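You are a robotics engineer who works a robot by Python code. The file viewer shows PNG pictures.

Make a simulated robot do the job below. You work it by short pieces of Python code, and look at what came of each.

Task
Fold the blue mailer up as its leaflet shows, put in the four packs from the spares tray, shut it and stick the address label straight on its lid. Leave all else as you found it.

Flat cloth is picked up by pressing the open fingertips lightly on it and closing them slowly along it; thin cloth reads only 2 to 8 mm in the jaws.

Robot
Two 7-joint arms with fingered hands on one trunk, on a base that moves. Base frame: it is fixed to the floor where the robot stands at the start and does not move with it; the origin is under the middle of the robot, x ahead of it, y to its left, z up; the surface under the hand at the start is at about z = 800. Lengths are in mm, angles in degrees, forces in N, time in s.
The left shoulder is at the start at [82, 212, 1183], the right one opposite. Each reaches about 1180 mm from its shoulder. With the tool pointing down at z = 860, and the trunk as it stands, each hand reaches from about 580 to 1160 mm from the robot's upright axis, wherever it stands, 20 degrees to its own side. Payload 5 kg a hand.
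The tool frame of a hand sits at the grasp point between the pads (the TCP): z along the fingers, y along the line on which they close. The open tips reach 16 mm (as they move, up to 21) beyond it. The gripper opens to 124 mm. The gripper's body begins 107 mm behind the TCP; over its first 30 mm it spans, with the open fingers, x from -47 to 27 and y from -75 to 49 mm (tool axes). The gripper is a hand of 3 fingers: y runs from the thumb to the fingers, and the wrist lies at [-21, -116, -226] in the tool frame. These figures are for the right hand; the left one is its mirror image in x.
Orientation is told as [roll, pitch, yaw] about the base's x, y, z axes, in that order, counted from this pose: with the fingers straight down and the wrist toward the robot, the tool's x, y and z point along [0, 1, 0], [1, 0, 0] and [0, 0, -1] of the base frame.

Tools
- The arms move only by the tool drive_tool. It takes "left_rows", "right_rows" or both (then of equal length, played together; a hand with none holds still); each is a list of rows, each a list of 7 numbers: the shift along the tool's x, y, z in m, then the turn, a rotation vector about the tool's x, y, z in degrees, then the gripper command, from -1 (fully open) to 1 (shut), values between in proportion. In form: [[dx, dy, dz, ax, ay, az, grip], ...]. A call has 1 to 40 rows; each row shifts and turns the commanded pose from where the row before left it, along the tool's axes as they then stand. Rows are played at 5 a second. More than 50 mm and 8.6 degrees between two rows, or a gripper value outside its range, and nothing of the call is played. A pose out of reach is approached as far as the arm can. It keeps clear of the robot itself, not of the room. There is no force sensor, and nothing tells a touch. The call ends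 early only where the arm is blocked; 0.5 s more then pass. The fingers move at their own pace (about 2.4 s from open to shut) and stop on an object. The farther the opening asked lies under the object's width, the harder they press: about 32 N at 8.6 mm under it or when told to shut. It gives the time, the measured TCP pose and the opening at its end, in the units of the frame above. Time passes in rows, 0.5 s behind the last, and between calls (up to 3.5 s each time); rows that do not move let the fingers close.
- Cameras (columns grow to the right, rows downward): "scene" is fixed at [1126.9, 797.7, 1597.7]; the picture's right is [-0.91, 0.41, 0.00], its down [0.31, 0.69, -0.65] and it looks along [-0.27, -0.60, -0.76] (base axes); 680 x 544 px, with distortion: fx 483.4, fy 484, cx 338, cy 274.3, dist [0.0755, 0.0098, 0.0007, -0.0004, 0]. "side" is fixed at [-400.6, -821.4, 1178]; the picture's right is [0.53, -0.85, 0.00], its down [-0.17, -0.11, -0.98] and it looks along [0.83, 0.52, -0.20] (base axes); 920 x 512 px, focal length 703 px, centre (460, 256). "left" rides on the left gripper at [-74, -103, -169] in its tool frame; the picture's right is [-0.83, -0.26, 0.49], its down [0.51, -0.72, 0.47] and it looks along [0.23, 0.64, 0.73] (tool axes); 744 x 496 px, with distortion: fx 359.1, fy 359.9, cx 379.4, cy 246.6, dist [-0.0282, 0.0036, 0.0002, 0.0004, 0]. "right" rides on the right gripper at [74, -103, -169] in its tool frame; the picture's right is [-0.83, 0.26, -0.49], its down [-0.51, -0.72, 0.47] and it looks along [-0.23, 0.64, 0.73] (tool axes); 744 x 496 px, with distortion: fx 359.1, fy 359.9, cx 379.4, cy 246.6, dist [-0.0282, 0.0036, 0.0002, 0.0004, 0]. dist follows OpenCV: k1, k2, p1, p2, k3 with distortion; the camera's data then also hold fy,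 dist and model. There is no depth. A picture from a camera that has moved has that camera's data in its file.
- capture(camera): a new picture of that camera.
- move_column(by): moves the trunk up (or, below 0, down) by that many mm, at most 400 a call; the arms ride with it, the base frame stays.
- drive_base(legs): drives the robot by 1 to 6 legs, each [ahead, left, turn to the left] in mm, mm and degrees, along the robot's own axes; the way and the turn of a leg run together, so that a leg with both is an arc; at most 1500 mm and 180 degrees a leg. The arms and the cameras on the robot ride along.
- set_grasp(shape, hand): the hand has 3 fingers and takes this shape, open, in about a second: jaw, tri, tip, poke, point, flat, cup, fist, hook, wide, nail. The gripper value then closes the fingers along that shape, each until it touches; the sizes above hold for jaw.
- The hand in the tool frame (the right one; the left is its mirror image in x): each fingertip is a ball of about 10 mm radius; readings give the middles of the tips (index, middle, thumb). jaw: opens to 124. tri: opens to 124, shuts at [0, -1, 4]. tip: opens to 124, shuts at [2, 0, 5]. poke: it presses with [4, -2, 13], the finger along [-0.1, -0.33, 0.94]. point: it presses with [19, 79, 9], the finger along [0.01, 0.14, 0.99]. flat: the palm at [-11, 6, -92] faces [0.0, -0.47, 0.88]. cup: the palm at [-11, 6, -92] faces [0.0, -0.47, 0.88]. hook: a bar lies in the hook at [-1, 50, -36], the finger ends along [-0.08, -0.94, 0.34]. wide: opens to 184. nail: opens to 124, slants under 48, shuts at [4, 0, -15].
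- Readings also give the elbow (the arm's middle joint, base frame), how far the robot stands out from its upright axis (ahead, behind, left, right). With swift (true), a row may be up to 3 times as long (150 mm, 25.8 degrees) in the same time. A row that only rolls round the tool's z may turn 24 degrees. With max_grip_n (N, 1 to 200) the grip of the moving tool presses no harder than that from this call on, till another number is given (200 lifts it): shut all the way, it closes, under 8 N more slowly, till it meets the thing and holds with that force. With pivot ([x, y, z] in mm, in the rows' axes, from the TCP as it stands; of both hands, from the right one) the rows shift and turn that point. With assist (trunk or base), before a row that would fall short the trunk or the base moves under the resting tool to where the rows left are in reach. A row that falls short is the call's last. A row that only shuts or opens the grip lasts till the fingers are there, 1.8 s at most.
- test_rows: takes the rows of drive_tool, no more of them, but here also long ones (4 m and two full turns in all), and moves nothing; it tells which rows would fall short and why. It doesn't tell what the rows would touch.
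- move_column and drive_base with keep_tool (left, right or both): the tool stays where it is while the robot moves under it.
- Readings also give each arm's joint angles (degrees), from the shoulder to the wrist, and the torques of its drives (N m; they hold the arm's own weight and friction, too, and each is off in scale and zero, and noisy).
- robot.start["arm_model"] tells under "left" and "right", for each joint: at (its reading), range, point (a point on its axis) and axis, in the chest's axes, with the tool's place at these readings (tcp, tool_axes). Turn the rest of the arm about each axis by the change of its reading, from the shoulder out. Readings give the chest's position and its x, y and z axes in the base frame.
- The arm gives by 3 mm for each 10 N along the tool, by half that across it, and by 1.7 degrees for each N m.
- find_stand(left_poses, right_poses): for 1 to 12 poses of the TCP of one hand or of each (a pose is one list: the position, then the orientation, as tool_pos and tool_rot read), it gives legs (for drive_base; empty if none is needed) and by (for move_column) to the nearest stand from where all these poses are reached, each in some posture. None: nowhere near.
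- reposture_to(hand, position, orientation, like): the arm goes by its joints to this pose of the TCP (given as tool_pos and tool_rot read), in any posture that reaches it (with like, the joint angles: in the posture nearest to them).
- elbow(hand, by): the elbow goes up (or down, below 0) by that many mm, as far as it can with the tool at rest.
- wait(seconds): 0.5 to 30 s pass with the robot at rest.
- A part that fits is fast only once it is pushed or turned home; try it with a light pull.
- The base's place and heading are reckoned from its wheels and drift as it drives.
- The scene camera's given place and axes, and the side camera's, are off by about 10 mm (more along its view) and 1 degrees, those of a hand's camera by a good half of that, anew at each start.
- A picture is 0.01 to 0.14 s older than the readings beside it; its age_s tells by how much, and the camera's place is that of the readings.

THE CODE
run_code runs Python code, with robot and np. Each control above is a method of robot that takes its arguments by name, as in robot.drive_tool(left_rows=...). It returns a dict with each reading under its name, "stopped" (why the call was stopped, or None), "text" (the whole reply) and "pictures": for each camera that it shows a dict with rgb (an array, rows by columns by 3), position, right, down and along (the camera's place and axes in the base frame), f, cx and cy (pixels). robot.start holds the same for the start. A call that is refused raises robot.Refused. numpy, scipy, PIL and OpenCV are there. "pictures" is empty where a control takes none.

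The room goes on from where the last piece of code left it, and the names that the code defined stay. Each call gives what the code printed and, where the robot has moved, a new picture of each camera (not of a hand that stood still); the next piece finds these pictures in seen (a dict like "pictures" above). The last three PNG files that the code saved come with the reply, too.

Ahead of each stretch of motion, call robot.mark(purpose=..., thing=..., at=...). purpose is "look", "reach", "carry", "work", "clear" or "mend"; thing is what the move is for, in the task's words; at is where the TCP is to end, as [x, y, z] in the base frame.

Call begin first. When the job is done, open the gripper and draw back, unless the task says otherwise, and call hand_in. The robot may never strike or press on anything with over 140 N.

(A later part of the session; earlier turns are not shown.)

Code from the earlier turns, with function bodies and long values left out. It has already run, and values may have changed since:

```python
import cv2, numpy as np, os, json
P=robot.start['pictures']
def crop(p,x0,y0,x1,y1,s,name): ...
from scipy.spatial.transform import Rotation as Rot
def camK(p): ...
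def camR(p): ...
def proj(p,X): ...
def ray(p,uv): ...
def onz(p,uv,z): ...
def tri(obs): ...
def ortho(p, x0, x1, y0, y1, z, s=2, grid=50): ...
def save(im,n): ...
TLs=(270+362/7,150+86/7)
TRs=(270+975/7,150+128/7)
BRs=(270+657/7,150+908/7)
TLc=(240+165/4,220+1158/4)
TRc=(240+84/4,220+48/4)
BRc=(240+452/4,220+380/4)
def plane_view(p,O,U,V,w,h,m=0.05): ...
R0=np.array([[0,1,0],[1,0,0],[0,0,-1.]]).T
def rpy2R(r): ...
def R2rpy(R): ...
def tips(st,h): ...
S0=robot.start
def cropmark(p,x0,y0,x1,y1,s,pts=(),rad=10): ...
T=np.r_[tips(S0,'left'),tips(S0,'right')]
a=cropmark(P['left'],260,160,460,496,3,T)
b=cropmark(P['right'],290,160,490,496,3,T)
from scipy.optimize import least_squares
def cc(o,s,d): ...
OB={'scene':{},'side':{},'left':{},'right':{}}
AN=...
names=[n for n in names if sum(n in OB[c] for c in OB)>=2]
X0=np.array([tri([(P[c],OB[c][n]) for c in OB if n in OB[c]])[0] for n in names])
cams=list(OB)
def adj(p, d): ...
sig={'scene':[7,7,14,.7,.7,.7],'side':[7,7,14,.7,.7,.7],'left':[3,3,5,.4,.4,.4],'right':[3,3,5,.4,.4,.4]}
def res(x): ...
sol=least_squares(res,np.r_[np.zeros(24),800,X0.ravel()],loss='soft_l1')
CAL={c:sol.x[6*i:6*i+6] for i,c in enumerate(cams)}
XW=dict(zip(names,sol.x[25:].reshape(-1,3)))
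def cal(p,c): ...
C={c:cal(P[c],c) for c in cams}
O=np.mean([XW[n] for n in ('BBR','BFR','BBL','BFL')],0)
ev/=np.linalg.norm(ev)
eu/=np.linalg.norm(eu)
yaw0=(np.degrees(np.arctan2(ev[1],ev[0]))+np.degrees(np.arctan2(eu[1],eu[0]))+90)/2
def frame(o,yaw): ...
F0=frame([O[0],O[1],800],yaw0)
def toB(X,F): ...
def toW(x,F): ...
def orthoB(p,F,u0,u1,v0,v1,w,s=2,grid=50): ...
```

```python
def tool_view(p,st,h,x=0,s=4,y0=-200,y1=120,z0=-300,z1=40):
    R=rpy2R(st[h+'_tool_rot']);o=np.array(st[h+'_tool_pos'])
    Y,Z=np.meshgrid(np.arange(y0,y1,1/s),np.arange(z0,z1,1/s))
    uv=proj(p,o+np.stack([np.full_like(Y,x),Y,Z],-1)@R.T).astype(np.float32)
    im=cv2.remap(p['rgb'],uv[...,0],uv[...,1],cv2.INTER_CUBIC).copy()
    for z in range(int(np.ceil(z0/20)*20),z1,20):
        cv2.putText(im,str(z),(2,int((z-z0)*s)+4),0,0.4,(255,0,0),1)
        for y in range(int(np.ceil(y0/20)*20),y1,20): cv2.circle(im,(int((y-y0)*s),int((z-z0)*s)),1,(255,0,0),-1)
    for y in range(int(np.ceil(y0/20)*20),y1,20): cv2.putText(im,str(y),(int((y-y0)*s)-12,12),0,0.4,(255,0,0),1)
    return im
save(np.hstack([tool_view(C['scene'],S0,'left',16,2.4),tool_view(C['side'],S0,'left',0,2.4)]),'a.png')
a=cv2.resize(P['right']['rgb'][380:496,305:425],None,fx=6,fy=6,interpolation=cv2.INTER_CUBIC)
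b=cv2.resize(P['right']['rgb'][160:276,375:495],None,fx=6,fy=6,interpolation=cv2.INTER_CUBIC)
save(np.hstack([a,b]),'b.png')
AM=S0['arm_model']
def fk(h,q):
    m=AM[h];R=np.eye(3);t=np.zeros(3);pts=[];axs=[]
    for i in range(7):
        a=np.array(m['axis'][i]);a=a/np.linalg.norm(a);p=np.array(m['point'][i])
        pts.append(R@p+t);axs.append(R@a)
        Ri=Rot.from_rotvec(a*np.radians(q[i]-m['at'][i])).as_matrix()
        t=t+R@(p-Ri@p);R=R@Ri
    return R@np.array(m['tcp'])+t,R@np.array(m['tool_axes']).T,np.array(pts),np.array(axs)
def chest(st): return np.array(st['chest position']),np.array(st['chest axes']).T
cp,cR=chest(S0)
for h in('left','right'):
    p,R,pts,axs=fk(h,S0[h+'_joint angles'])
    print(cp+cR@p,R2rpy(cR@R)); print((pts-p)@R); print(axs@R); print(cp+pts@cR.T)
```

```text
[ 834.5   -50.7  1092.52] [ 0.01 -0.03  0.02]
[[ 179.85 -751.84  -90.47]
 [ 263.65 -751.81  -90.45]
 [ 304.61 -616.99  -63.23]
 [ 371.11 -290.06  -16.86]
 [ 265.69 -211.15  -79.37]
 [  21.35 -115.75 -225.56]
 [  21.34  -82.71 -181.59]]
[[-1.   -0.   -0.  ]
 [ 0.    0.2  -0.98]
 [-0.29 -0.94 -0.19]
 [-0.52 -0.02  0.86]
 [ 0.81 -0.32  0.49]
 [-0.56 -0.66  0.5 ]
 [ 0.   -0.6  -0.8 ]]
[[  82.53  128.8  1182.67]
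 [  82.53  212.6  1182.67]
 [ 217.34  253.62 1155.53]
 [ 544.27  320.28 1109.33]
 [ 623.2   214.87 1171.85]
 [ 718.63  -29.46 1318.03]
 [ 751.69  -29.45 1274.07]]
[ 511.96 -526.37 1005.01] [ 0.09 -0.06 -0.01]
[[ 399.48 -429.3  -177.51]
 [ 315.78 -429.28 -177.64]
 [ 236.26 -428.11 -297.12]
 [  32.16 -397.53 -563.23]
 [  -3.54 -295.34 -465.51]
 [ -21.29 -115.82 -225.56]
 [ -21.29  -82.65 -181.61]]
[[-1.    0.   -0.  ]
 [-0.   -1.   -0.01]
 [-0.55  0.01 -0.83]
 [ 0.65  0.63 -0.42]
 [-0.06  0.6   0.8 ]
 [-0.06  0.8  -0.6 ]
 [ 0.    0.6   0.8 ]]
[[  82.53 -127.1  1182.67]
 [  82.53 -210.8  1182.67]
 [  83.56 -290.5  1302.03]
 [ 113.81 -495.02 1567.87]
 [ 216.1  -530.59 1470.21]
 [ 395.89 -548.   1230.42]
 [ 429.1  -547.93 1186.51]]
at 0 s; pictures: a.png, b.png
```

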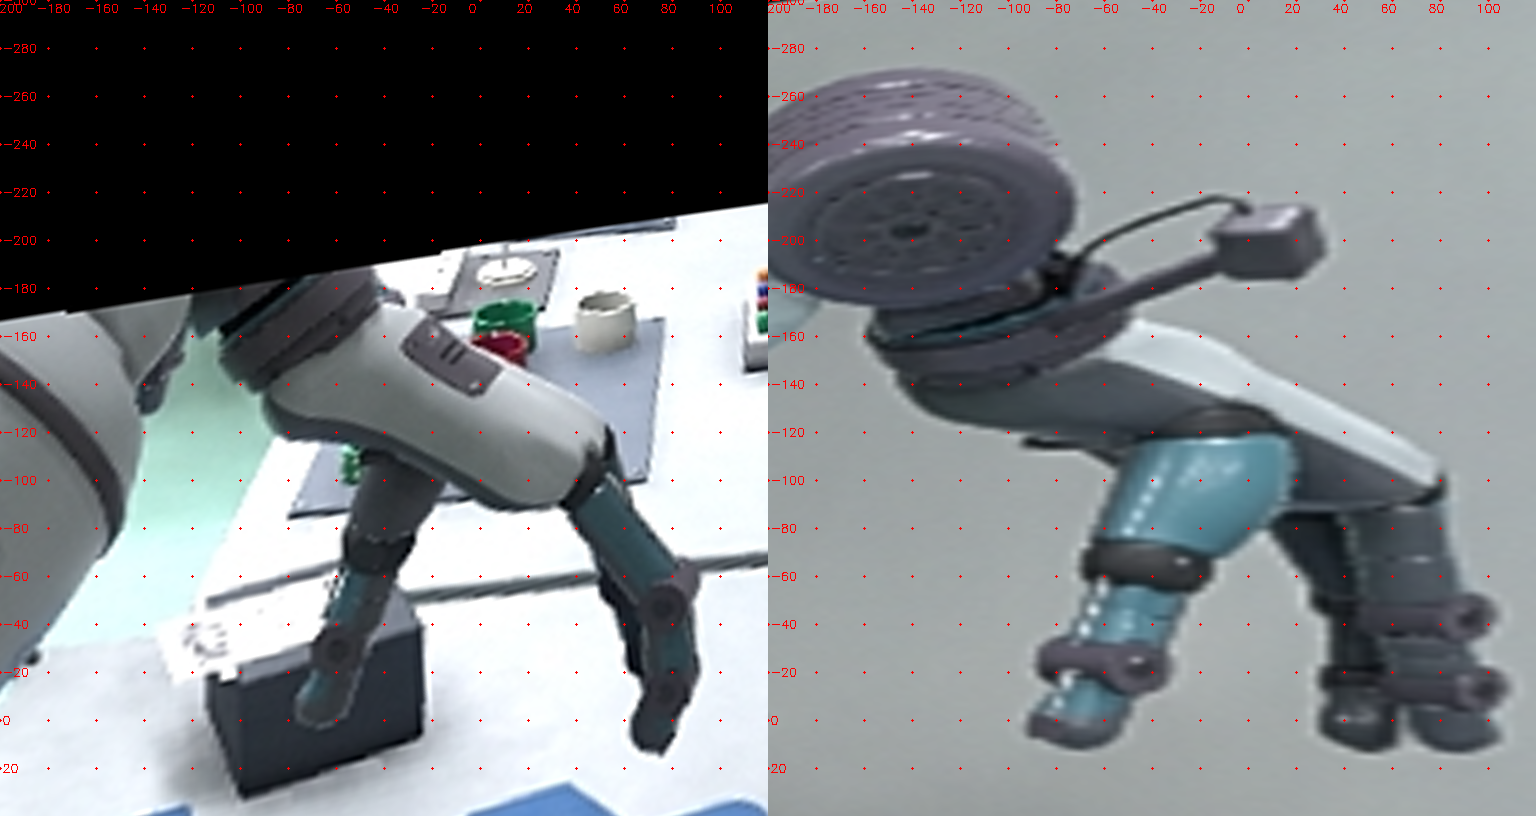

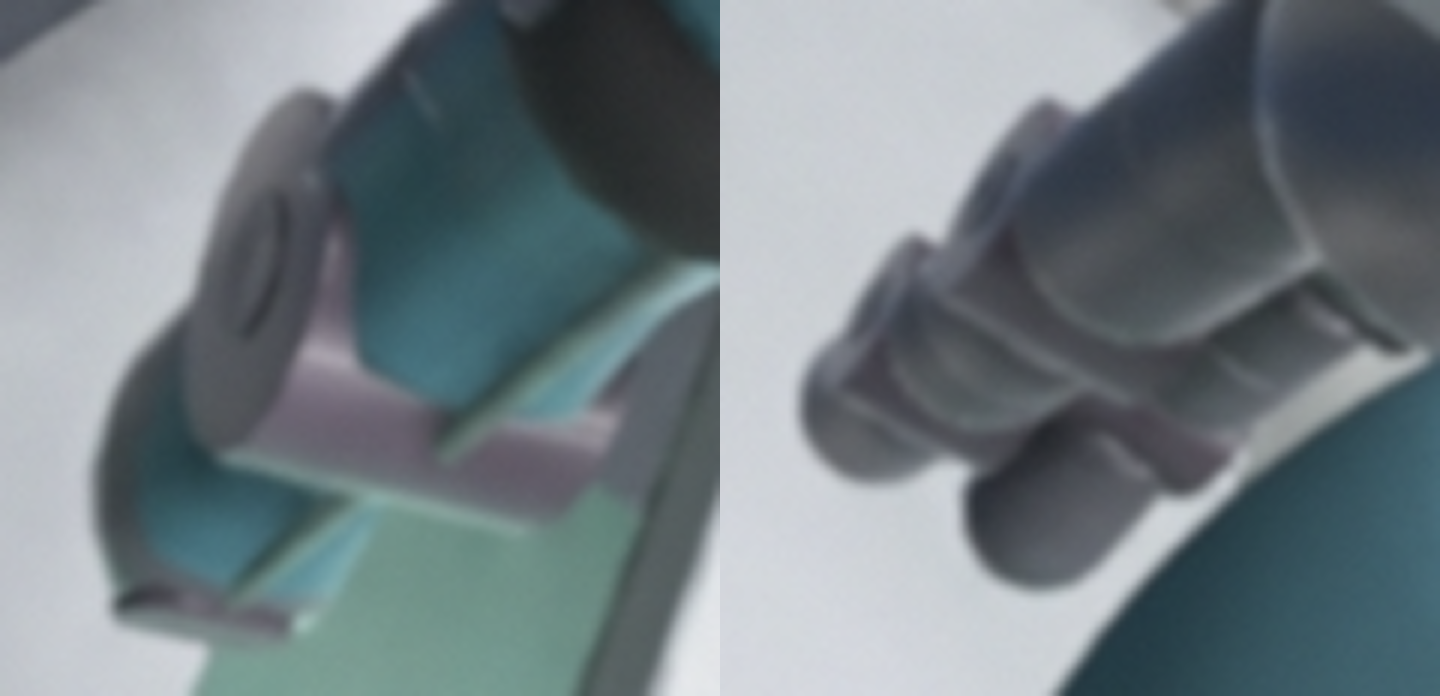

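```python
def Rb(F,yaw=0,pitch=0,roll=0):
    """tool orientation in the world; in the blank frame F: yaw 0 = tool y along +v, yaw +90 = tool y along -u; pitch>0 tips the fingers forward (toward tool y); roll about that forward line"""
    base=np.array([[-1,0,0],[0,1,0],[0,0,-1.]]).T
    return F[:3,:3]@Rot.from_euler('z',yaw,degrees=True).as_matrix()@Rot.from_euler('y',roll,degrees=True).as_matrix()@Rot.from_euler('x',pitch,degrees=True).as_matrix()@base
def pose6(p,R): return [float(a) for a in np.r_[p,R2rpy(R)]]
print(R2rpy(Rb(F0)),R2rpy(Rb(F0,90,30)))
RP=[((100,-165,0),15,45),((60,-40,60),15,20),((230,0,60),90,50),((120,0,50),90,0),((200,110,20),90,30),((90,60,70),90,0),((317,70,76),0,65),((20,-50,90),0,65),((0,0,10),45,0),((100,100,220),90,60)]
LP=[((-20,10,15),-60,0),((-230,0,60),-90,50),((-120,0,50),-90,0),((-340,300,15),0,0),((-440,260,15),-60,0),((0,20,20),0,0),((-100,100,220),-90,60),((-200,110,20),-90,30)]
rp=[pose6(toW(p,F0),Rb(F0,y,t)) for p,y,t in RP];lp=[pose6(toW(p,F0),Rb(F0,y,t)) for p,y,t in LP]
r=robot.find_stand(left_poses=lp,right_poses=rp);print(r['text'])
for a in rp: print('R',robot.find_stand(right_poses=[a])['text'].replace('\n',' | '))
for a in lp: print('L',robot.find_stand(left_poses=[a])['text'].replace('\n',' | '))
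print(onz(C['scene'],(540,335),0),onz(C['scene'],(515,300),0))
```

```text
[  0.     0.   -30.69] [  0.   -30.    59.31]
legs: [[150.0, 0.0, 0.0], [0.0, 0.0, -30.0]]
by: 100.0
R legs: [] | by: 100.0
R legs: [] | by: 100.0
R legs: [] | by: 0.0
R legs: [] | by: 0.0
R legs: [] | by: 0.0
R legs: [] | by: 0.0
R legs: [] | by: 0.0
R legs: [] | by: 0.0
R legs: [] | by: 0.0
R legs: [] | by: 0.0
L legs: [] | by: 0.0
L legs: [] | by: -200.0
L legs: [] | by: 0.0
L legs: [[150.0, 0.0, 0.0]] | by: 0.0
L legs: [[300.0, 0.0, 0.0]] | by: 0.0
L legs: [] | by: 0.0
L legs: [[75.0, -75.0, 0.0]] | by: 0.0
L legs: [[150.0, 0.0, 0.0]] | by: 0.0
[-30.79 133.91   0.  ] [-55.86 -46.43   0.  ]
at 0 s; pictures: scene, side
```

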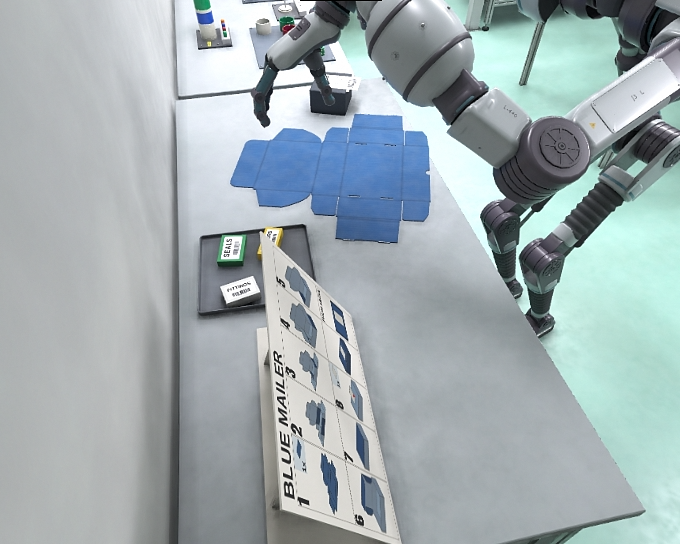

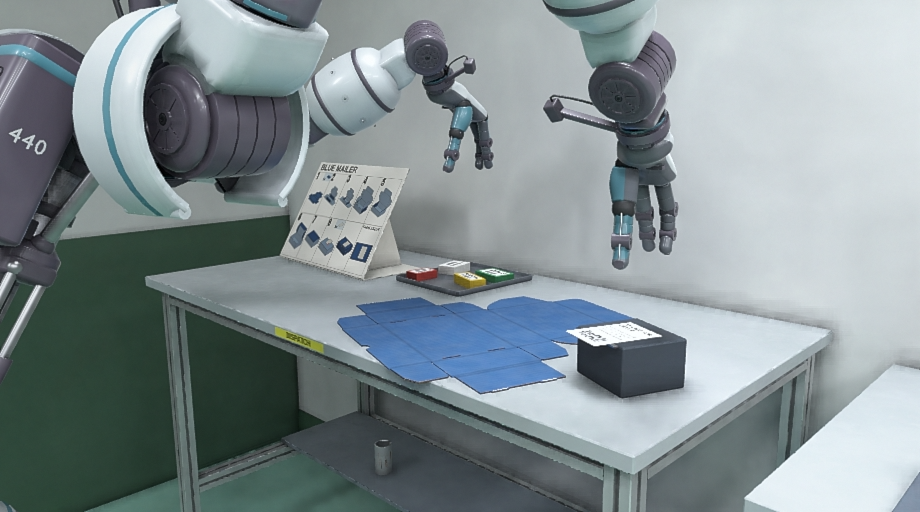

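```python
def rod(a,t):
    K=np.array([[0,-a[2],a[1]],[a[2],0,-a[0]],[-a[1],a[0],0]]);return np.eye(3)+np.sin(t)*K+(1-np.cos(t))*K@K
AMn={h:dict(ax=[np.array(a)/np.linalg.norm(a) for a in AM[h]['axis']],pt=np.array(AM[h]['point']),at=np.array(AM[h]['at']),rg=np.array(AM[h]['range']),tcp=np.array(AM[h]['tcp']),ta=np.array(AM[h]['tool_axes']).T) for h in AM}
def fk(h,q):
    m=AMn[h];R=np.eye(3);t=np.zeros(3);pts=np.zeros((7,3));axs=np.zeros((7,3))
    for i in range(7):
        a=m['ax'][i];p=m['pt'][i];pts[i]=R@p+t;axs[i]=R@a
        Ri=rod(a,np.radians(q[i]-m['at'][i]));t=t+R@(p-Ri@p);R=R@Ri
    return R@m['tcp']+t,R@m['ta'],pts,axs
def rv(R):
    return cv2.Rodrigues(np.ascontiguousarray(R))[0].ravel()
def ik(h,p,R,q0,ch,it=60,null=0.0):
    cp,cR=ch;p=cR.T@(p-cp);R=cR.T@R;q=np.array(q0,float);rg=AMn[h]['rg'];mid=rg.mean(1);hw=(rg[:,1]-rg[:,0])/2
    for k in range(it):
        pp,RR,pts,axs=fk(h,q)
        e=np.r_[(p-pp)/300,rv(R@RR.T)]
        J=np.vstack([np.cross(axs,pp-pts).T/300,axs.T])
        if np.linalg.norm(e)<1e-3 and (null==0 or k>it-15): break
        Ji=J.T@np.linalg.inv(J@J.T+1e-3*np.eye(6))
        dq=Ji@e
        if null and k<it-20:
            g=-((q-mid)/hw)**5
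            dq+=(np.eye(7)-np.linalg.pinv(J)@J)@g*null
        n=abs(dq).max()
        if n>0.3:dq*=0.3/n
        q=np.clip(q+np.degrees(dq),rg[:,0],rg[:,1])
    pp,RR,pts,axs=fk(h,q)
    return q,np.linalg.norm(np.r_[(p-pp),300*rv(R@RR.T)]),min((q-rg[:,0]).min(),(rg[:,1]-q).min()),cp+cR@pts[3]
def chest_at(x,y,hd,dz=0):
    Rz=Rot.from_euler('z',hd,degrees=True).as_matrix()
    return np.array([x,y,0])+Rz@(cp+[0,0,dz]),Rz@cR
seed={'right':[40,70,-30,90,0,20,60],'left':[40,70,-30,90,0,20,60]}
for st_ in ((0,0,0),(0,0,-20),(0,150,-25),(-50,200,-30),(40,180,-30)):
    ch=chest_at(*st_);print('stand',st_)
    for h,L in(('right',RP),('left',LP)):
        for p,y,t in L:
            q,e,m,el=ik(h,toW(p,F0),Rb(F0,y,t),seed[h],ch,null=0.5)
            print('  ',h,p,y,t,np.round(q),round(e),round(m),np.round(el))
```

```text
-637. 1012.]
   right (120, 0, 50) 90 0 [ 69.  78. -48. 130. -96.  52. 167.] 0 5 [ 179. -673. 1096.]
   right (200, 110, 20) 90 30 [ 44.  88. -40. 109. -16.  34.  79.] 0 35 [ 118. -688. 1151.]
   right (90, 60, 70) 90 0 [ 88.  74. -65. 122. -91.  54. 163.] 0 9 [ 230. -661. 1107.]
   right (317, 70, 76) 0 65 [ -0.  -3.  24. 139. -49. -13.  56.] 0 5 [-137. -200.  756.]
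   right (20, -50, 90) 0 65 [ 17.  12. -37. 135. -91. -67.  66.] 0 9 [  -6. -289.  718.]
   right (0, 0, 10) 45 0 [ 82.  59. -68. 133.  36. -73.  59.] 0 11 [ 307. -602. 1019.]
   right (100, 100, 220) 90 60 [ 33.  83. -16. 115.  13.  36.  63.] 0 29 [ 119. -684. 1113.]
   left (-20, 10, 15) -60 0 [ 144.   12. -137.  105.  -31.   13.  127.] 0 10 [ 530.  284. 1341.]
   left (-230, 0, 60) -90 50 [ 97.  32. -79.  63. -20.  90.  79.] 0 25 [ 470.  439. 1014.]
   left (-120, 0, 50) -90 0 [110.  30. -87.  94. -67.  69. 116.] 0 46 [ 507.  421. 1100.]
   left (-340, 300, 15) 0 0 [ 127.    5. -136.   44.  -45.   28.  172.] 5 0 [ 561.  229. 1205.]
   left (-440, 260, 15) -60 0 [112.   3. -86.   7. -55.  80.  87.] 69 5 [ 557.  203. 1110.]
   left (0, 20, 20) 0 0 [ 99.  22. -85. 116.  37. -78.  63.] 0 28 [ 507.  359. 1015.]
   left (-100, 100, 220) -90 60 [102.  21. -73.  63. -13.  81.  89.] 0 34 [ 520.  349. 1042.]
   left (-200, 110, 20) -90 30 [103.  18. -83.  48. -36.  87.  80.] 0 28 [ 528.  325. 1045.]
stand (0, 0, -20)
   right (100, -165, 0) 15 45 [  1.  17. -42. 143. -66. -45.  53.] 0 1 [-233. -266.  768.]
   right (60, -40, 60) 15 20 [ 37.   5. -36. 140. -21. -92.  24.] 0 4 [  70. -275.  710.]
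   right (230, 0, 60) 90 50 [ 56.  69. -48. 113. -18.  42.  76.] 0 31 [ -47. -674. 1018.]
   right (120, 0, 50) 90 0 [ 87.  49. -63. 121. -99.  65. 164.] 0 8 [ 160. -644. 1005.]
   right (200, 110, 20) 90 30 [ 88.  61. -74. 101. -42.  41. 102.] 0 43 [  79. -680. 1047.]
   right (90, 60, 70) 90 0 [105.  46. -80. 111. -90.  57. 161.] 0 11 [ 217. -646. 1088.]
   right (317, 70, 76) 0 65 [ 11.   8.  -0. 134. -50. -19.  53.] 0 10 [-140. -241.  726.]
   right (20, -50, 90) 0 65 [ 28.   9. -54. 127. -87. -64.  65.] 0 17 [ -16. -267.  705.]
   right (0, 0, 10) 45 0 [ 94.  35. -80. 122.  39. -73.  53.] 0 22 [ 270. -582.  998.]
   right (100, 100, 220) 90 60 [ 83.  56. -60. 106. -13.  35.  86.] 0 38 [ 104. -666. 1018.]
   left (-20, 10, 15) -60 0 [  73.   45.  -49.  117. -108.   70.  165.] 0 7 [501. 386. 936.]
   left (-230, 0, 60) -90 50 [ 83.  60. -66.  78. -18.  84.  77.] 0 31 [ 492.  471. 1029.]
   left (-120, 0, 50) -90 0 [103.  58. -80. 106. -69.  67. 120.] 0 38 [ 540.  439. 1099.]
   left (-340, 300, 15) 0 0 [ 143.   28. -147.   69.  -39.   13.  172.] 151 0 [ 609.  225. 1313.]
   left (-440, 260, 15) -60 0 [111.  25. -74.   6. -66.  84.  85.] 7 4 [ 625.  180. 1112.]
   left (0, 20, 20) 0 0 [ 94.  46. -79. 127.  35. -81.  70.] 0 17 [ 563.  358. 1025.]
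   left (-100, 100, 220) -90 60 [ 93.  49. -63.  80. -12.  74.  89.] 0 41 [ 552.  389. 1036.]
   left (-200, 110, 20) -90 30 [ 96.  49. -76.  68. -35.  79.  83.] 0 36 [ 560.  380. 1046.]
stand (0, 150, -25)
   right (100, -165, 0) 15 45 [  1.  22. -20. 144. -33. -33.  40.] 0 0 [-265. -145.  779.]
   right (60, -40, 60) 15 20 [ 64.  44. -52. 138.   7. -83.  58.] 0 6 [  52. -448.  887.]
   right (230, 0, 60) 90 50 [ 68.  66. -53.  94. -17.  61.  78.] 0 50 [ -57. -525. 1018.]
   right (120, 0, 50) 90 0 [104.  56. -82. 109. -79.  57. 141.] 0 31 [  88. -538. 1102.]
   right (200, 110, 20) 90 30 [ 89.  55. -70.  81. -38.  60.  93.] 0 55 [  65. -526. 1036.]
   right (90, 60, 70) 90 0 [110.  49. -85.  99. -74.  58. 139.] 0 33 [ 147. -523. 1118.]
   right (317, 70, 76) 0 65 [ 20.  16.   8. 123. -19. -14.  35.] 0 21 [-118. -177.  725.]
   right (20, -50, 90) 0 65 [ 25.  15. -39. 131. -74. -49.  65.] 0 13 [ -74. -162.  715.]
   right (0, 0, 10) 45 0 [ 93.  43. -76. 118.  49. -63.  36.] 0 26 [ 158. -492. 1016.]
   right (100, 100, 220) 90 60 [ 88.  53. -59.  89. -13.  54.  88.] 0 55 [  78. -520. 1026.]
   left (-20, 10, 15) -60 0 [ 151.   18. -147.  109.   18.    1.   92.] 52 0 [ 595.  253. 1387.]
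   left (-230, 0, 60) -90 50 [ 82.  55. -64.  81. -20.  73.  80.] 0 42 [ 542.  546. 1006.]
   left (-120, 0, 50) -90 0 [107.  48. -84. 101. -73.  61. 130.] 0 42 [ 610.  466. 1101.]
   left (-340, 300, 15) 0 0 [102.  36. -72.  63.  60. -54.  23.] 0 59 [ 624.  377. 1062.]
   left (-440, 260, 15) -60 0 [109.  28. -75.  19. -65.  75.  98.] 0 17 [ 637.  298. 1101.]
   left (0, 20, 20) 0 0 [101.  33. -84. 116.  36. -84.  77.] 0 28 [ 620.  350. 1039.]
   left (-100, 100, 220) -90 60 [ 94.  42. -64.  77. -14.  66.  89.] 0 49 [ 600.  435. 1027.]
   left (-200, 110, 20) -90 30 [ 96.  43. -74.  67. -38.  71.  89.] 0 44 [ 602.  437. 1032.]
stand (-50, 200, -30)
   right (100, -165, 0) 15 45 [ 16.  26. -24. 137. -24. -37.  39.] 0 7 [-257. -153.  755.]
   right (60, -40, 60) 15 20 [ 76.  42. -61. 127.  14. -74.  59.] 0 17 [  11. -421.  931.]
   right (230, 0, 60) 90 50 [ 82.  54. -62.  78. -20.  69.  81.] 0 46 [ -51. -467. 1001.]
   right (120, 0, 50) 90 0 [108.  45. -85.  94. -72.  60. 132.] 0 40 [  67. -473. 1106.]
   right (200, 110, 20) 90 30 [ 96.  41. -73.  60. -38.  69.  89.] 0 46 [  80. -449. 1032.]
   right (90, 60, 70) 90 0 [112.  38. -86.  83. -69.  62. 128.] 0 44 [ 127. -450. 1119.]
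   right (317, 70, 76) 0 65 [ 32.  18.  -0. 112. -19. -13.  36.] 0 32 [-118. -176.  729.]
   right (20, -50, 90) 0 65 [ 35.  15. -39. 123. -66. -47.  65.] 0 21 [ -82. -139.  717.]
   right (0, 0, 10) 45 0 [ 96.  36. -76. 105.  56. -60.  25.] 0 39 [ 112. -430. 1019.]
   right (100, 100, 220) 90 60 [ 95.  40. -63.  70. -15.  64.  89.] 0 51 [  83. -447. 1030.]
   left (-20, 10, 15) -60 0 [ 149.   21. -147.  101.  -12.    6.  122.] 49 0 [ 565.  271. 1367.]
   left (-230, 0, 60) -90 50 [ 84.  54. -64.  73. -19.  75.  80.] 0 40 [ 532.  534. 1010.]
   left (-120, 0, 50) -90 0 [107.  48. -83.  93. -70.  63. 126.] 0 46 [ 587.  459. 1104.]
   left (-340, 300, 15) 0 0 [ 136.   21. -147.   52.  -32.   19.  172.] 152 0 [ 591.  255. 1269.]
   left (-440, 260, 15) -60 0 [111.  23. -79.   3. -60.  78.  92.] 38 1 [ 594.  254. 1112.]
   left (0, 20, 20) 0 0 [100.  34. -81. 108.  37. -81.  74.] 0 34 [ 585.  356. 1039.]
   left (-100, 100, 220) -90 60 [ 96.  41. -63.  67. -14.  69.  89.] 0 46 [ 579.  416. 1036.]
   left (-200, 110, 20) -90 30 [ 98.  41. -73.  55. -37.  75.  86.] 0 40 [ 580.  410. 1038.]
stand (40, 180, -30)
   right (100, -165, 0) 15 45 [ -2.  25. -17. 144. -25. -29.  35.] 8 0 [-270. -107.  795.]
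   right (60, -40, 60) 15 20 [ 65.  46. -54. 139.  10. -79.  57.] 0 5 [  30. -430.  899.]
   right (230, 0, 60) 90 50 [ 72.  64. -56.  91. -19.  66.  79.] 0 49 [ -53. -489. 1014.]
   right (120, 0, 50) 90 0 [105.  54. -82. 109. -77.  58. 137.] 0 35 [  78. -511. 1100.]
   right (200, 110, 20) 90 30 [ 91.  53. -71.  79. -38.  64.  92.] 0 51 [  69. -495. 1033.]
   right (90, 60, 70) 90 0 [110.  47. -85. 100. -73.  60. 135.] 0 37 [ 139. -500. 1116.]
   right (317, 70, 76) 0 65 [ 21.  20.   6. 122. -13. -12.  33.] 0 22 [-115. -164.  734.]
   right (20, -50, 90) 0 65 [ 21.  15. -36. 133. -72. -42.  64.] 0 11 [ -90. -105.  717.]
   right (0, 0, 10) 45 0 [ 93.  43. -76. 119.  51. -62.  32.] 0 25 [ 142. -472. 1015.]
   right (100, 100, 220) 90 60 [ 89.  51. -60.  88. -13.  58.  89.] 0 56 [  79. -491. 1024.]
   left (-20, 10, 15) -60 0 [100.  45. -83. 114.  68. -53.  10.] 0 30 [ 670.  420. 1057.]
   left (-230, 0, 60) -90 50 [ 74.  62. -58.  91. -19.  66.  80.] 0 49 [ 582.  583. 1010.]
   left (-120, 0, 50) -90 0 [105.  53. -83. 108. -77.  59. 137.] 0 35 [ 664.  479. 1100.]
   left (-340, 300, 15) 0 0 [ 99.  44. -71.  74.  55. -56.  32.] 0 59 [ 671.  419. 1058.]
   left (-440, 260, 15) -60 0 [106.  45. -78.  48. -65.  66. 113.] 0 46 [ 679.  418. 1094.]
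   left (0, 20, 20) 0 0 [102.  34. -87. 119.  36. -87.  85.] 0 25 [ 678.  333. 1048.]
   left (-100, 100, 220) -90 60 [ 90.  49. -61.  87. -14.  58.  89.] 0 57 [ 646.  468. 1023.]
   left (-200, 110, 20) -90 30 [ 92.  51. -71.  78. -38.  64.  92.] 0 51 [ 646.  478. 1031.]
at 0 s; pictures: none, as the robot has not moved
```

```python
tgt=toW([0,-730,0],F0)[:2]-np.array([2,-0.9]);th=yaw0-0.3
a=np.radians(-th/2-0.3);sc=np.sinc(np.radians(th/2)/np.pi)
leg=np.array([[np.cos(a),-np.sin(a)],[np.sin(a),np.cos(a)]])@tgt/sc
print(tgt,leg,th)
robot.mark(purpose='reach',thing='blue mailer',at=[float(x) for x in toW([-50,15,15],F0)])
ST=robot.drive_base(legs=[[float(leg[0]),float(leg[1]),float(th)]])
print(ST['text'])
```

```text
[-33.   223.79] [-91.61 209.87] -30.987329750944514
t: 2.6
left_tool_pos: [653.4, -257.3, 1092.2]
left_tool_rot: [0.0, 0.0, -31.4]
left_opening: 123.4
left_shape: jaw
left_fingertips: [[-9.4, 71.1, 3.8], [16.1, 71.2, 4.5], [-0.3, -72.1, 2.1]]
left_joint angles: [109.7, 16.6, -57.3, 91.5, 43.4, -101.4, 56.1]
left_joint torques: [43.59, -5.87, 14.62, -0.22, -1.05, 1.16, -0.92]
left_elbow: [598.2, 210.7, 1110.6]
right_tool_pos: [128.5, -495.5, 1005.2]
right_tool_rot: [-0.1, 0.0, -31.4]
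right_opening: 123.4
right_shape: jaw
right_fingertips: [[9.5, 71.1, 3.8], [-16.3, 71.4, 5.0], [0.3, -72.4, 2.2]]
right_joint angles: [30.6, 146.3, -38.9, 128.9, 43.9, 3.3, 86.6]
right_joint torques: [13.22, 24.93, 8.2, -9.31, 0.25, 0.32, 0.35]
right_elbow: [-193.2, -258.8, 1567.2]
trunk travel left (down, up): [-377.0, 186.0]
robot x, y, heading: [-36.0, 221.4, -31.7]
stands out: [930.0, 277.0, 409.0, 621.0]
chest position: [22.6, 187.6, 1193.3]
chest axes: [[0.7311, -0.4452, -0.517], [0.5203, 0.854, 0.0004], [0.4413, -0.2693, 0.856]]
at 3 s; pictures: scene, right, left, side
```

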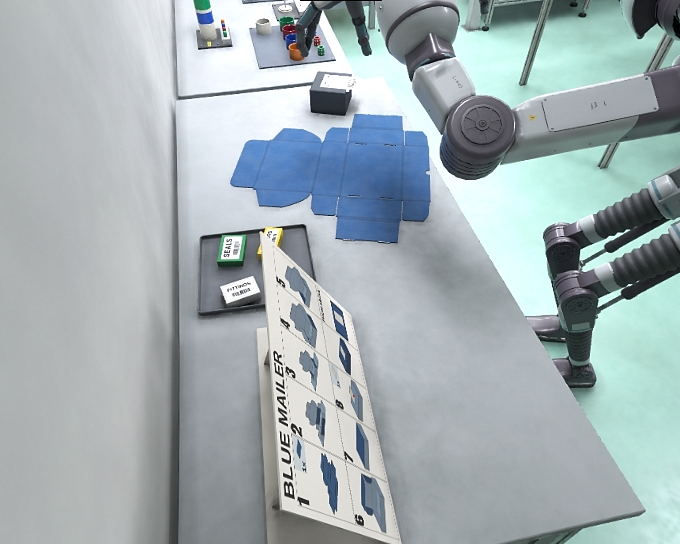

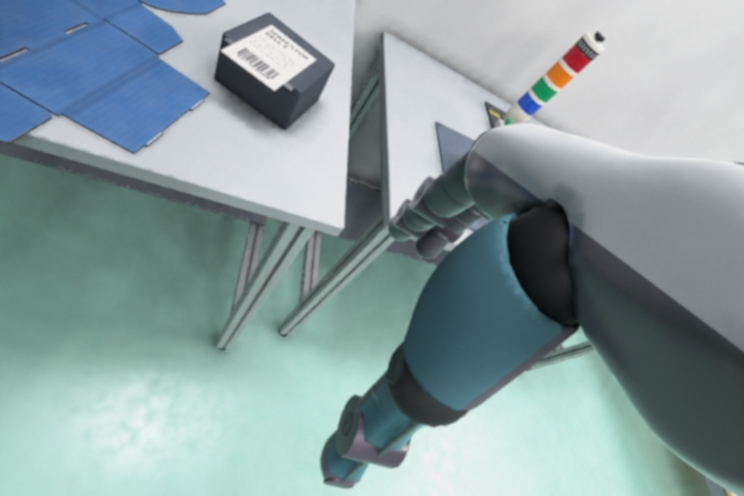

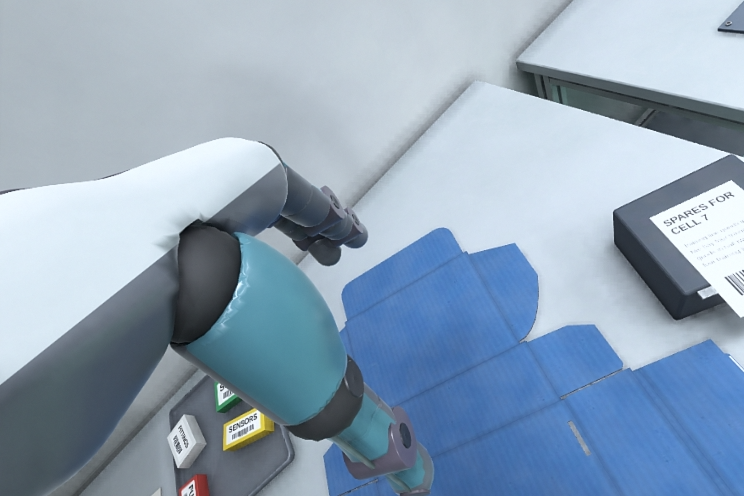

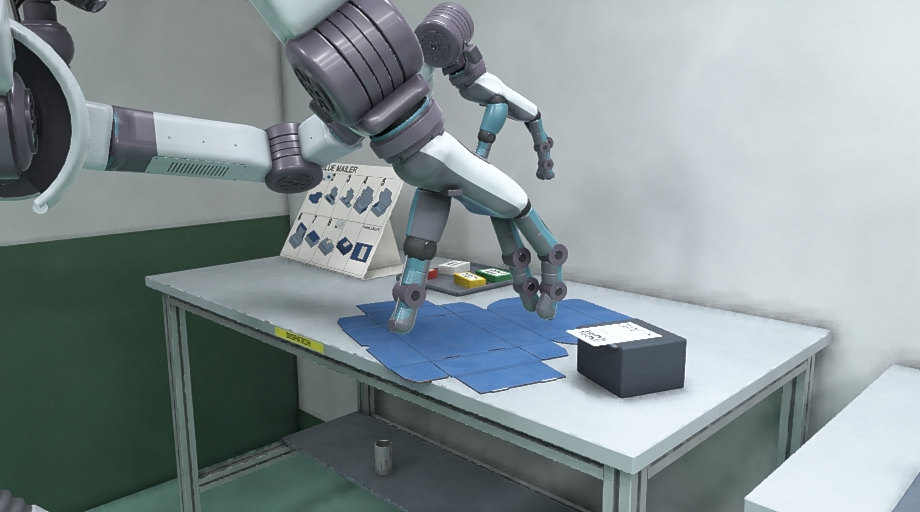

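```python
TH=2.0
def mir(poly): return [(-u,v) for u,v in poly][::-1]
ear=[(119,81),(190,81),(194,85),(194,133),(169,145),(119,149)]
wing=[(111.5,154),(119,155),(135,163),(152,182),(175.5,219),(175.5,276),(111.5,299)]
PAN={ # name:(parent, hinge point, hinge axis, polygon)
'base':(None,None,None,[(-122.5,-79),(122.5,-79),(122.5,79),(-122.5,79)]),
'front':('base',(0,-79),(-1,0),[(-119,-151),(-9,-151),(-6,-144),(0,-142),(6,-144),(9,-151),(119,-151),(119,-79),(-119,-79)]),
'back':('base',(0,79),(1,0),[(-119,79),(119,79),(119,151.5),(-119,151.5)]),
'lid':('back',(0,151.5),(1,0),[(-111.5,151.5),(111.5,151.5),(111.5,306),(-111.5,306)]),
'tuck':('lid',(0,306),(1,0),[(-107,306),(107,306),(107,354),(102,367),(88,374),(-88,374),(-102,367),(-107,354)]),
}
for s,sg in(('R',1),('L',-1)):
    m=(lambda p:p) if sg>0 else mir
    PAN['side'+s]=('base',(122.5*sg,0),(0,-sg),m([(122.5,-79),(196,-79),(196,79),(122.5,79)]))
    PAN['spine'+s]=('side'+s,(196*sg,0),(0,-sg),m([(196,-75.5),(202.5,-75.5),(202.5,75.5),(196,75.5)]))
    PAN['inner'+s]=('spine'+s,(202.5*sg,0),(0,-sg),m([(202.5,-75.5),(273.5,-72.5),(273.5,72.5),(202.5,75.5)]))
    PAN['earB'+s]=('back',(119*sg,0),(0,-sg),m(ear))
    PAN['earF'+s]=('front',(119*sg,0),(0,-sg),m([(u,-v) for u,v in ear][::-1]))
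    PAN['wing'+s]=('lid',(111.5*sg,0),(0,-sg),m(wing))
def pan_T(A):
    Ts={}
    for n,(par,hp,ax,poly) in PAN.items():
        if par is None: Ts[n]=np.eye(4);continue
        R=rod(np.array([ax[0],ax[1],0.]),np.radians(A.get(n,0)));p=np.array([hp[0],hp[1],TH/2])
        M=np.eye(4);M[:3,:3]=R;M[:3,3]=p-R@p;Ts[n]=Ts[par]@M
    return Ts
def pan_pt(A,n,u,v,w=TH/2):
    return (pan_T(A)[n]@np.array([u,v,w,1.]))[:3]
def polys(F,A,w=TH/2):
    Ts=pan_T(A);return {n:(np.c_[np.array(PAN[n][3]),np.full(len(PAN[n][3]),w),np.ones(len(PAN[n][3]))]@(F@Ts[n]).T)[:,:3] for n in PAN}
def overlay(p,F,A,box=None,s=2,pts=(),only=None,col=(255,60,0)):
    H,W=p['rgb'].shape[:2];x0,y0,x1,y1=box or (0,0,W,H)
    c=cropmark(p,x0,y0,x1,y1,s,pts)
    if A is not None:
      for n,pl in polys(F,A).items():
        if only and n not in only: continue
        for a,b in zip(pl,np.roll(pl,-1,0)):
            uv=proj(p,np.linspace(a,b,8))
            if (uv<-5000).any(): continue
            q=((uv-[x0,y0]+.5)*s-.5)
            cv2.polylines(c,[np.round(q*8).astype(np.int32)],False,col,1,cv2.LINE_AA,3)
    return c
F0[2,3]=801
K={c:cal(seen[c],c) for c in seen}
print(K['scene']['position'],C['scene']['position'])
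T=np.r_[tips(ST,'left'),tips(ST,'right')]
save(overlay(K['left'],F0,{},None,2),'a.png')
save(np.hstack([overlay(K['right'],F0,{},(0,0,350,240),2),cropmark(K['scene'],280,0,400,80,6,T)]),'b.png')
save(overlay(K['side'],F0,None,(370,130,600,345),5,T),'c.png')
```

```text
[1130.79  798.56 1602.13] [1130.89  798.56 1602.13]
at 3 s; pictures: a.png, b.png, c.png
```

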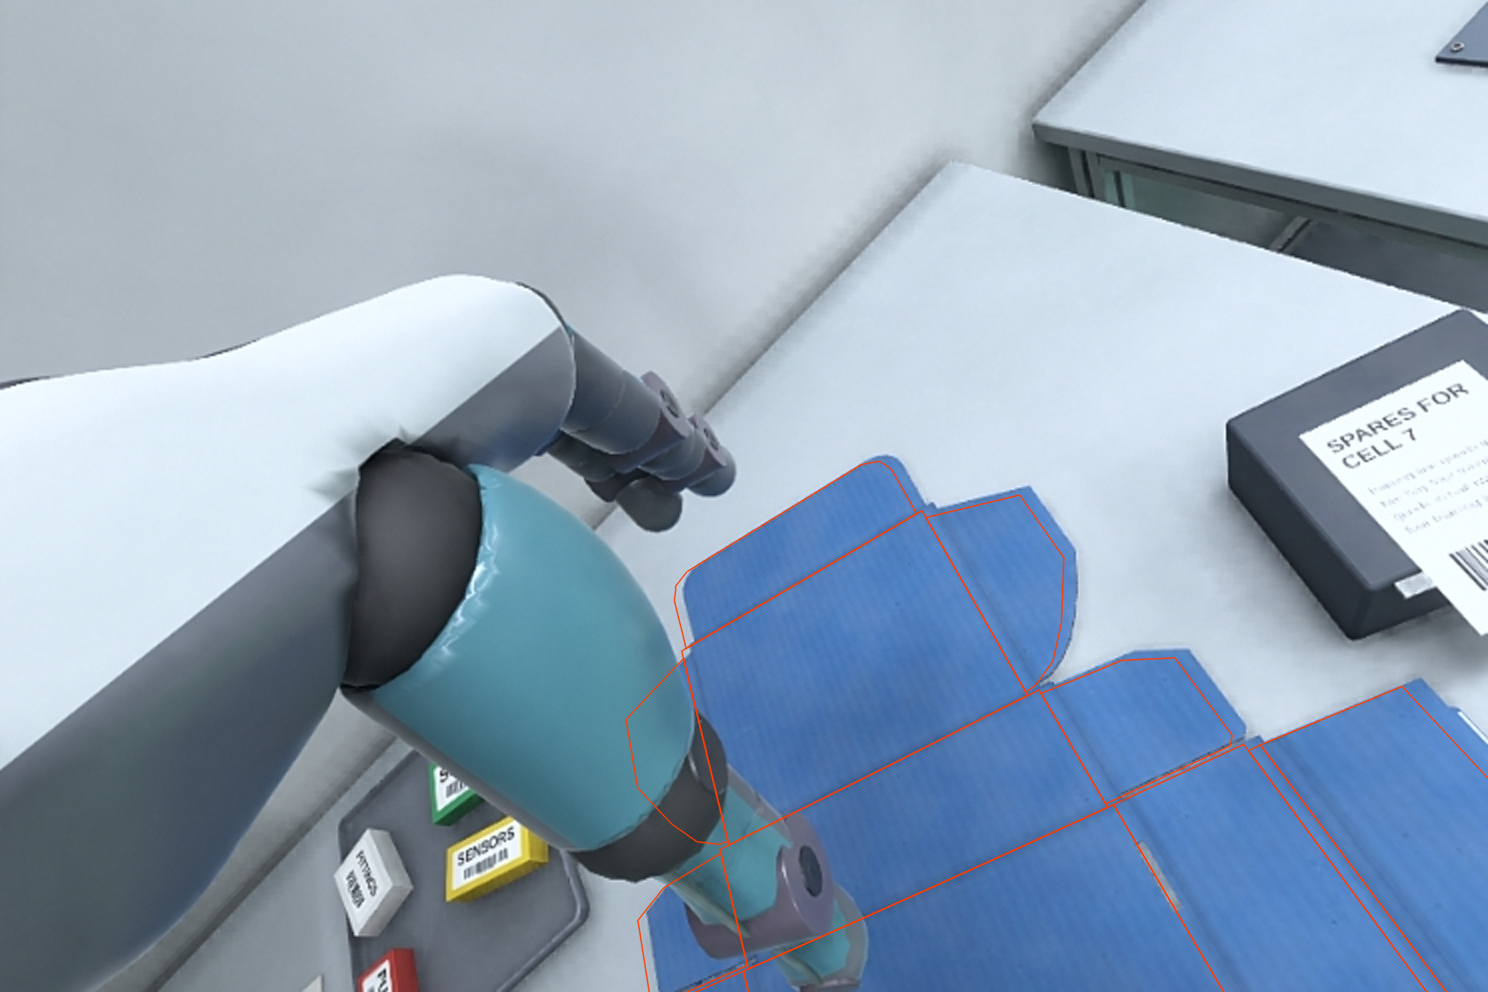

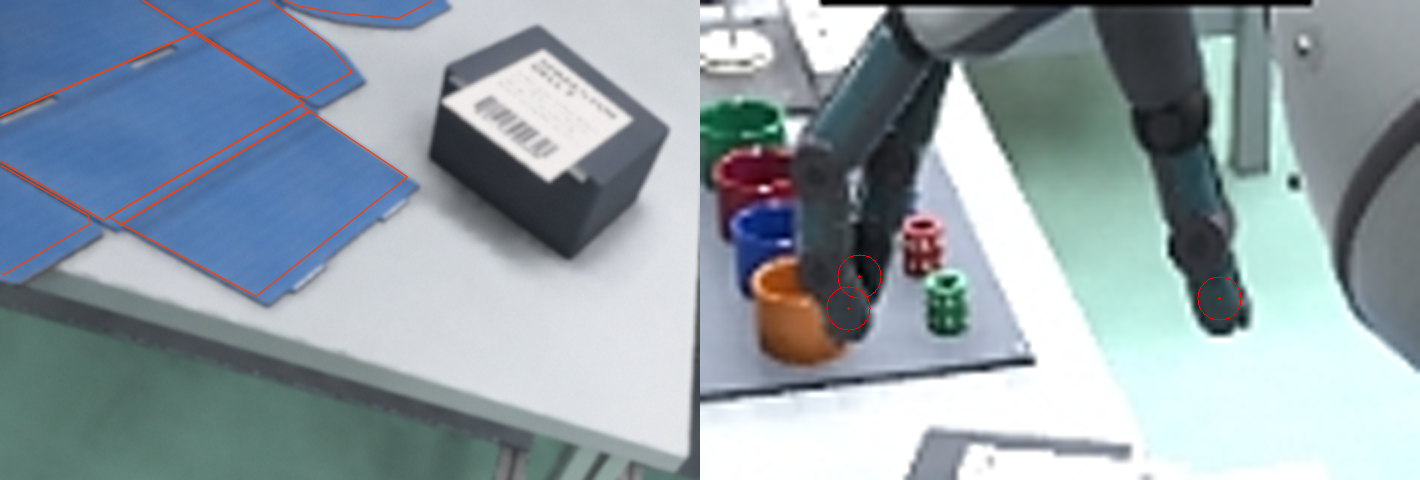

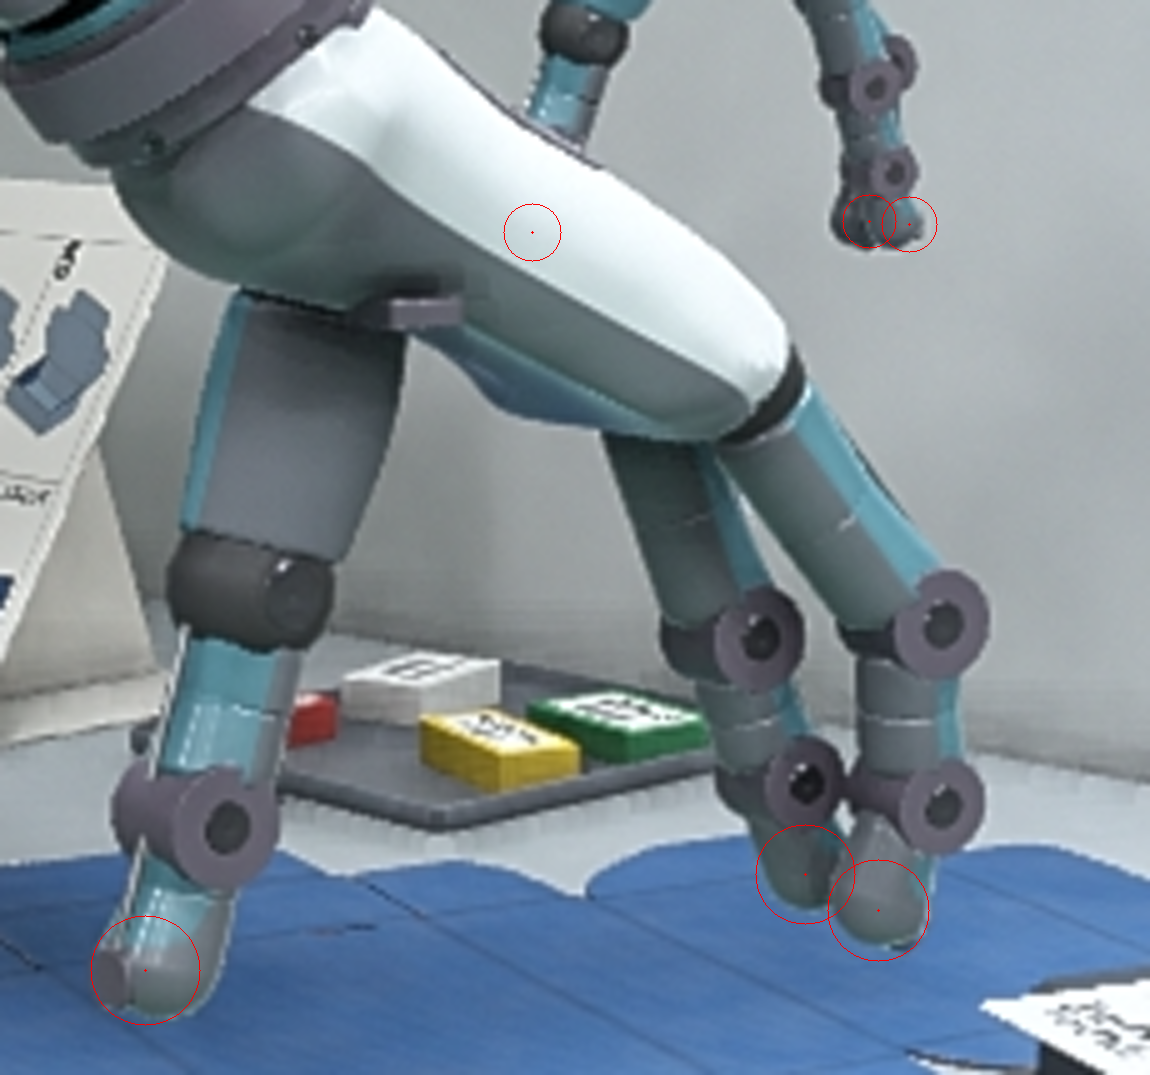

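```python
from scipy.ndimage import map_coordinates
def blue(p):
    im=p['rgb'].astype(np.float32)
    return im[...,2]-im[...,0]
def outline_samples(step=8):
    pl=polys(np.eye(4),{},TH);S=[]
    from matplotlib.path import Path
    return pl
def inside_any(q,pl,m=0):
    return any(cv2.pointPolygonTest(v[:,:2].astype(np.float32),(float(q[0]),float(q[1])),True)>-m for v in pl.values())
pl0=polys(np.eye(4),{},TH);OS=[]
for n,v in pl0.items():
    if n.startswith('wing') or n.startswith('spine'): continue
    for a,b in zip(v,np.roll(v,-1,0)):
        L=np.linalg.norm(b-a)
        if L<30: continue
        t=(b-a)/L;nn=np.array([t[1],-t[0],0])
        for s_ in np.arange(6,L-5,7):
            q=a+t*s_
            if n.startswith('inner') and abs(q[0])>272 and 22<abs(q[1])<61: continue
            if not any(inside_any(q+nn*d,pl0) for d in(1,5,9)): OS.append((q,nn))
for sg in(1,-1):
    for v in np.arange(225,272,7): OS.append((np.array([175.5*sg,v,TH]),np.array([sg,0,0.])))
OQ=np.array([a for a,b in OS]);ON=np.array([b for a,b in OS]);print(len(OQ))
def edge_obs(p,Xw,Nw,rng=10):
    B=cv2.GaussianBlur(blue(p),(0,0),0.7);G=p['rgb'].astype(np.float32).mean(2);out=[]
    for i,(X,N) in enumerate(zip(Xw,Nw)):
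        uv=proj(p,X);t=np.cross(N,[0,0,1]);d=proj(p,X+t)-uv
        if uv[0]<-1000: continue
        d/=np.linalg.norm(d);n=np.array([d[1],-d[0]])
        if n@(proj(p,X+N)-uv)<0:n=-n
        s=np.arange(-rng,rng+.01,.25);q=uv+s[:,None]*n
        if q.min()<2 or q[:,0].max()>B.shape[1]-3 or q[:,1].max()>B.shape[0]-3: continue
        b=map_coordinates(B,[q[:,1],q[:,0]],order=1);g=map_coordinates(G,[q[:,1],q[:,0]],order=1)
        hi=b[:6].mean();lo=b[-6:].mean()
        if hi<70 or lo>35 or g[-6:].mean()<125: continue
        k=np.where((b[:-1]>(hi+lo)/2)&(b[1:]<=(hi+lo)/2))[0]
        if len(k)!=1: continue
        k=k[0];f=(b[k]-(hi+lo)/2)/(b[k]-b[k+1]);out.append((i,uv+(s[k]+.25*f)*n,n))
    return out
def xf(p,M):
    q=dict(p);q['position']=M[:3,:3]@p['position']+M[:3,3]
    for k in('right','down','along'): q[k]=M[:3,:3]@p[k]
    return q
def planar(x,y,a,c=(600,-150)):
    M=np.eye(4);M[:3,:3]=rod(np.array([0,0,1.]),np.radians(a));c=np.r_[c,0];M[:3,3]=c-M[:3,:3]@c+[x,y,0];return M
VIEWS=[(c,P[c],0) for c in cams]+[(c,seen[c],1) for c in('left','right')]
S1=ST;T0=np.r_[tips(S0,'left'),tips(S0,'right')];T1=np.r_[tips(S1,'left'),tips(S1,'right')]
AN1={'side':cc((370,130),5,{5:(166,965),4:(878,897),3:(800,866),1:(862,222),0:(896,222)}),'scene':cc((280,0),6,{2:(520,312),1:(148,318)})}
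x=np.r_[np.concatenate([CAL[c] for c in cams]),F0[0,3],F0[1,3],801,yaw0,-3.5,-6,0]
def unpack(x):
    cl={c:x[6*i:6*i+6] for i,c in enumerate(cams)};F=frame(x[24:27],x[27]);M=planar(*x[28:31]);return cl,F,M
for it,rng in enumerate((7,4,3)):
    cl,F,M=unpack(x);EO=[]
    for c,p,e in VIEWS:
        Fe=M@F if e else F
        o=edge_obs(adj(p,cl[c]),toW(OQ,Fe),ON@Fe[:3,:3].T,rng if c!='side' else 3)
        EO.append((np.array([a[0] for a in o]),np.array([a[1] for a in o]),np.array([a[2] for a in o])))
    def res2(x,show=False):
        cl,F,M=unpack(x);r=[]
        for c in cams: r.append(cl[c]/np.array(sig[c]))
        for k,((c,p,e),(idx,uv,n)) in enumerate(zip(VIEWS,EO)):
            Fe=M@F if e else F
            d=((proj(adj(p,cl[c]),toW(OQ[idx],Fe))-uv)*n).sum(1)-x[31+cams.index(c)]
            r.append(d/1.2)
            if show: print(c,e,len(idx),d.std())
        for c in cams:
            q=adj(P[c],cl[c])
            for k,uv in AN[c].items():
                r.append((proj(q,T0[k])-uv)/(1.0 if c in('scene','side') else 3))
                if show: print(c,k,proj(q,T0[k])-uv)
            if c in AN1:
                for k,uv in AN1[c].items():
                    r.append((proj(xf(q,M),T1[k])-uv)/1.5)
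                    if show: print('new',c,k,proj(xf(q,M),T1[k])-uv)
        r.append(x[31:35]/0.5)
        return np.concatenate(r)
    if len(x)==31: x=np.r_[x,np.zeros(4)]
    x=least_squares(res2,x,loss='soft_l1').x
res2(x,True);print(x[:24].reshape(4,6),x[24:])
```

```text
181
scene 0 172 0.12406686221079376
side 0 124 0.1729172405040269
left 0 44 0.2532584088238875
right 0 80 0.2649728642200132
left 1 65 0.18324033154442884
right 1 46 0.14078566494441866
scene 2 [-0.39  0.35]
scene 1 [ 0.35 -0.4 ]
new scene 2 [ 0.14 -0.6 ]
new scene 1 [0.27 0.06]
side 2 [-0.1   0.06]
side 1 [-0.57 -0.34]
side 0 [-0.15  0.7 ]
side 5 [0.16 0.3 ]
side 3 [-0.15  0.17]
side 4 [ 0.76 -0.28]
new side 5 [-3.08 -1.01]
new side 4 [-0.71  0.63]
new side 3 [ 0.39 -0.27]
new side 1 [-1.74 -0.31]
new side 0 [-0.6   0.21]
left 1 [ 1.46 -0.71]
left 0 [ 2.64 -1.96]
left 2 [-1.67 -2.47]
right 3 [-1.71 -0.2 ]
right 4 [-1.17  2.31]
right 5 [ 2.36 -4.16]
[[ -0.46  -0.09  -8.52   0.61   0.01   0.76]
 [ -2.85   1.41 -13.96   0.59  -0.12   0.17]
 [ -1.24  -0.21   3.54   0.24   0.33   0.26]
 [  2.38   0.67   1.24   0.03  -0.23  -0.4 ]] [ 596.44 -148.38  801.76  -30.67   -3.1    -7.45   -0.37   -0.12   -0.      0.2    -0.23]
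at 3 s; pictures: none, as the robot has not moved
```

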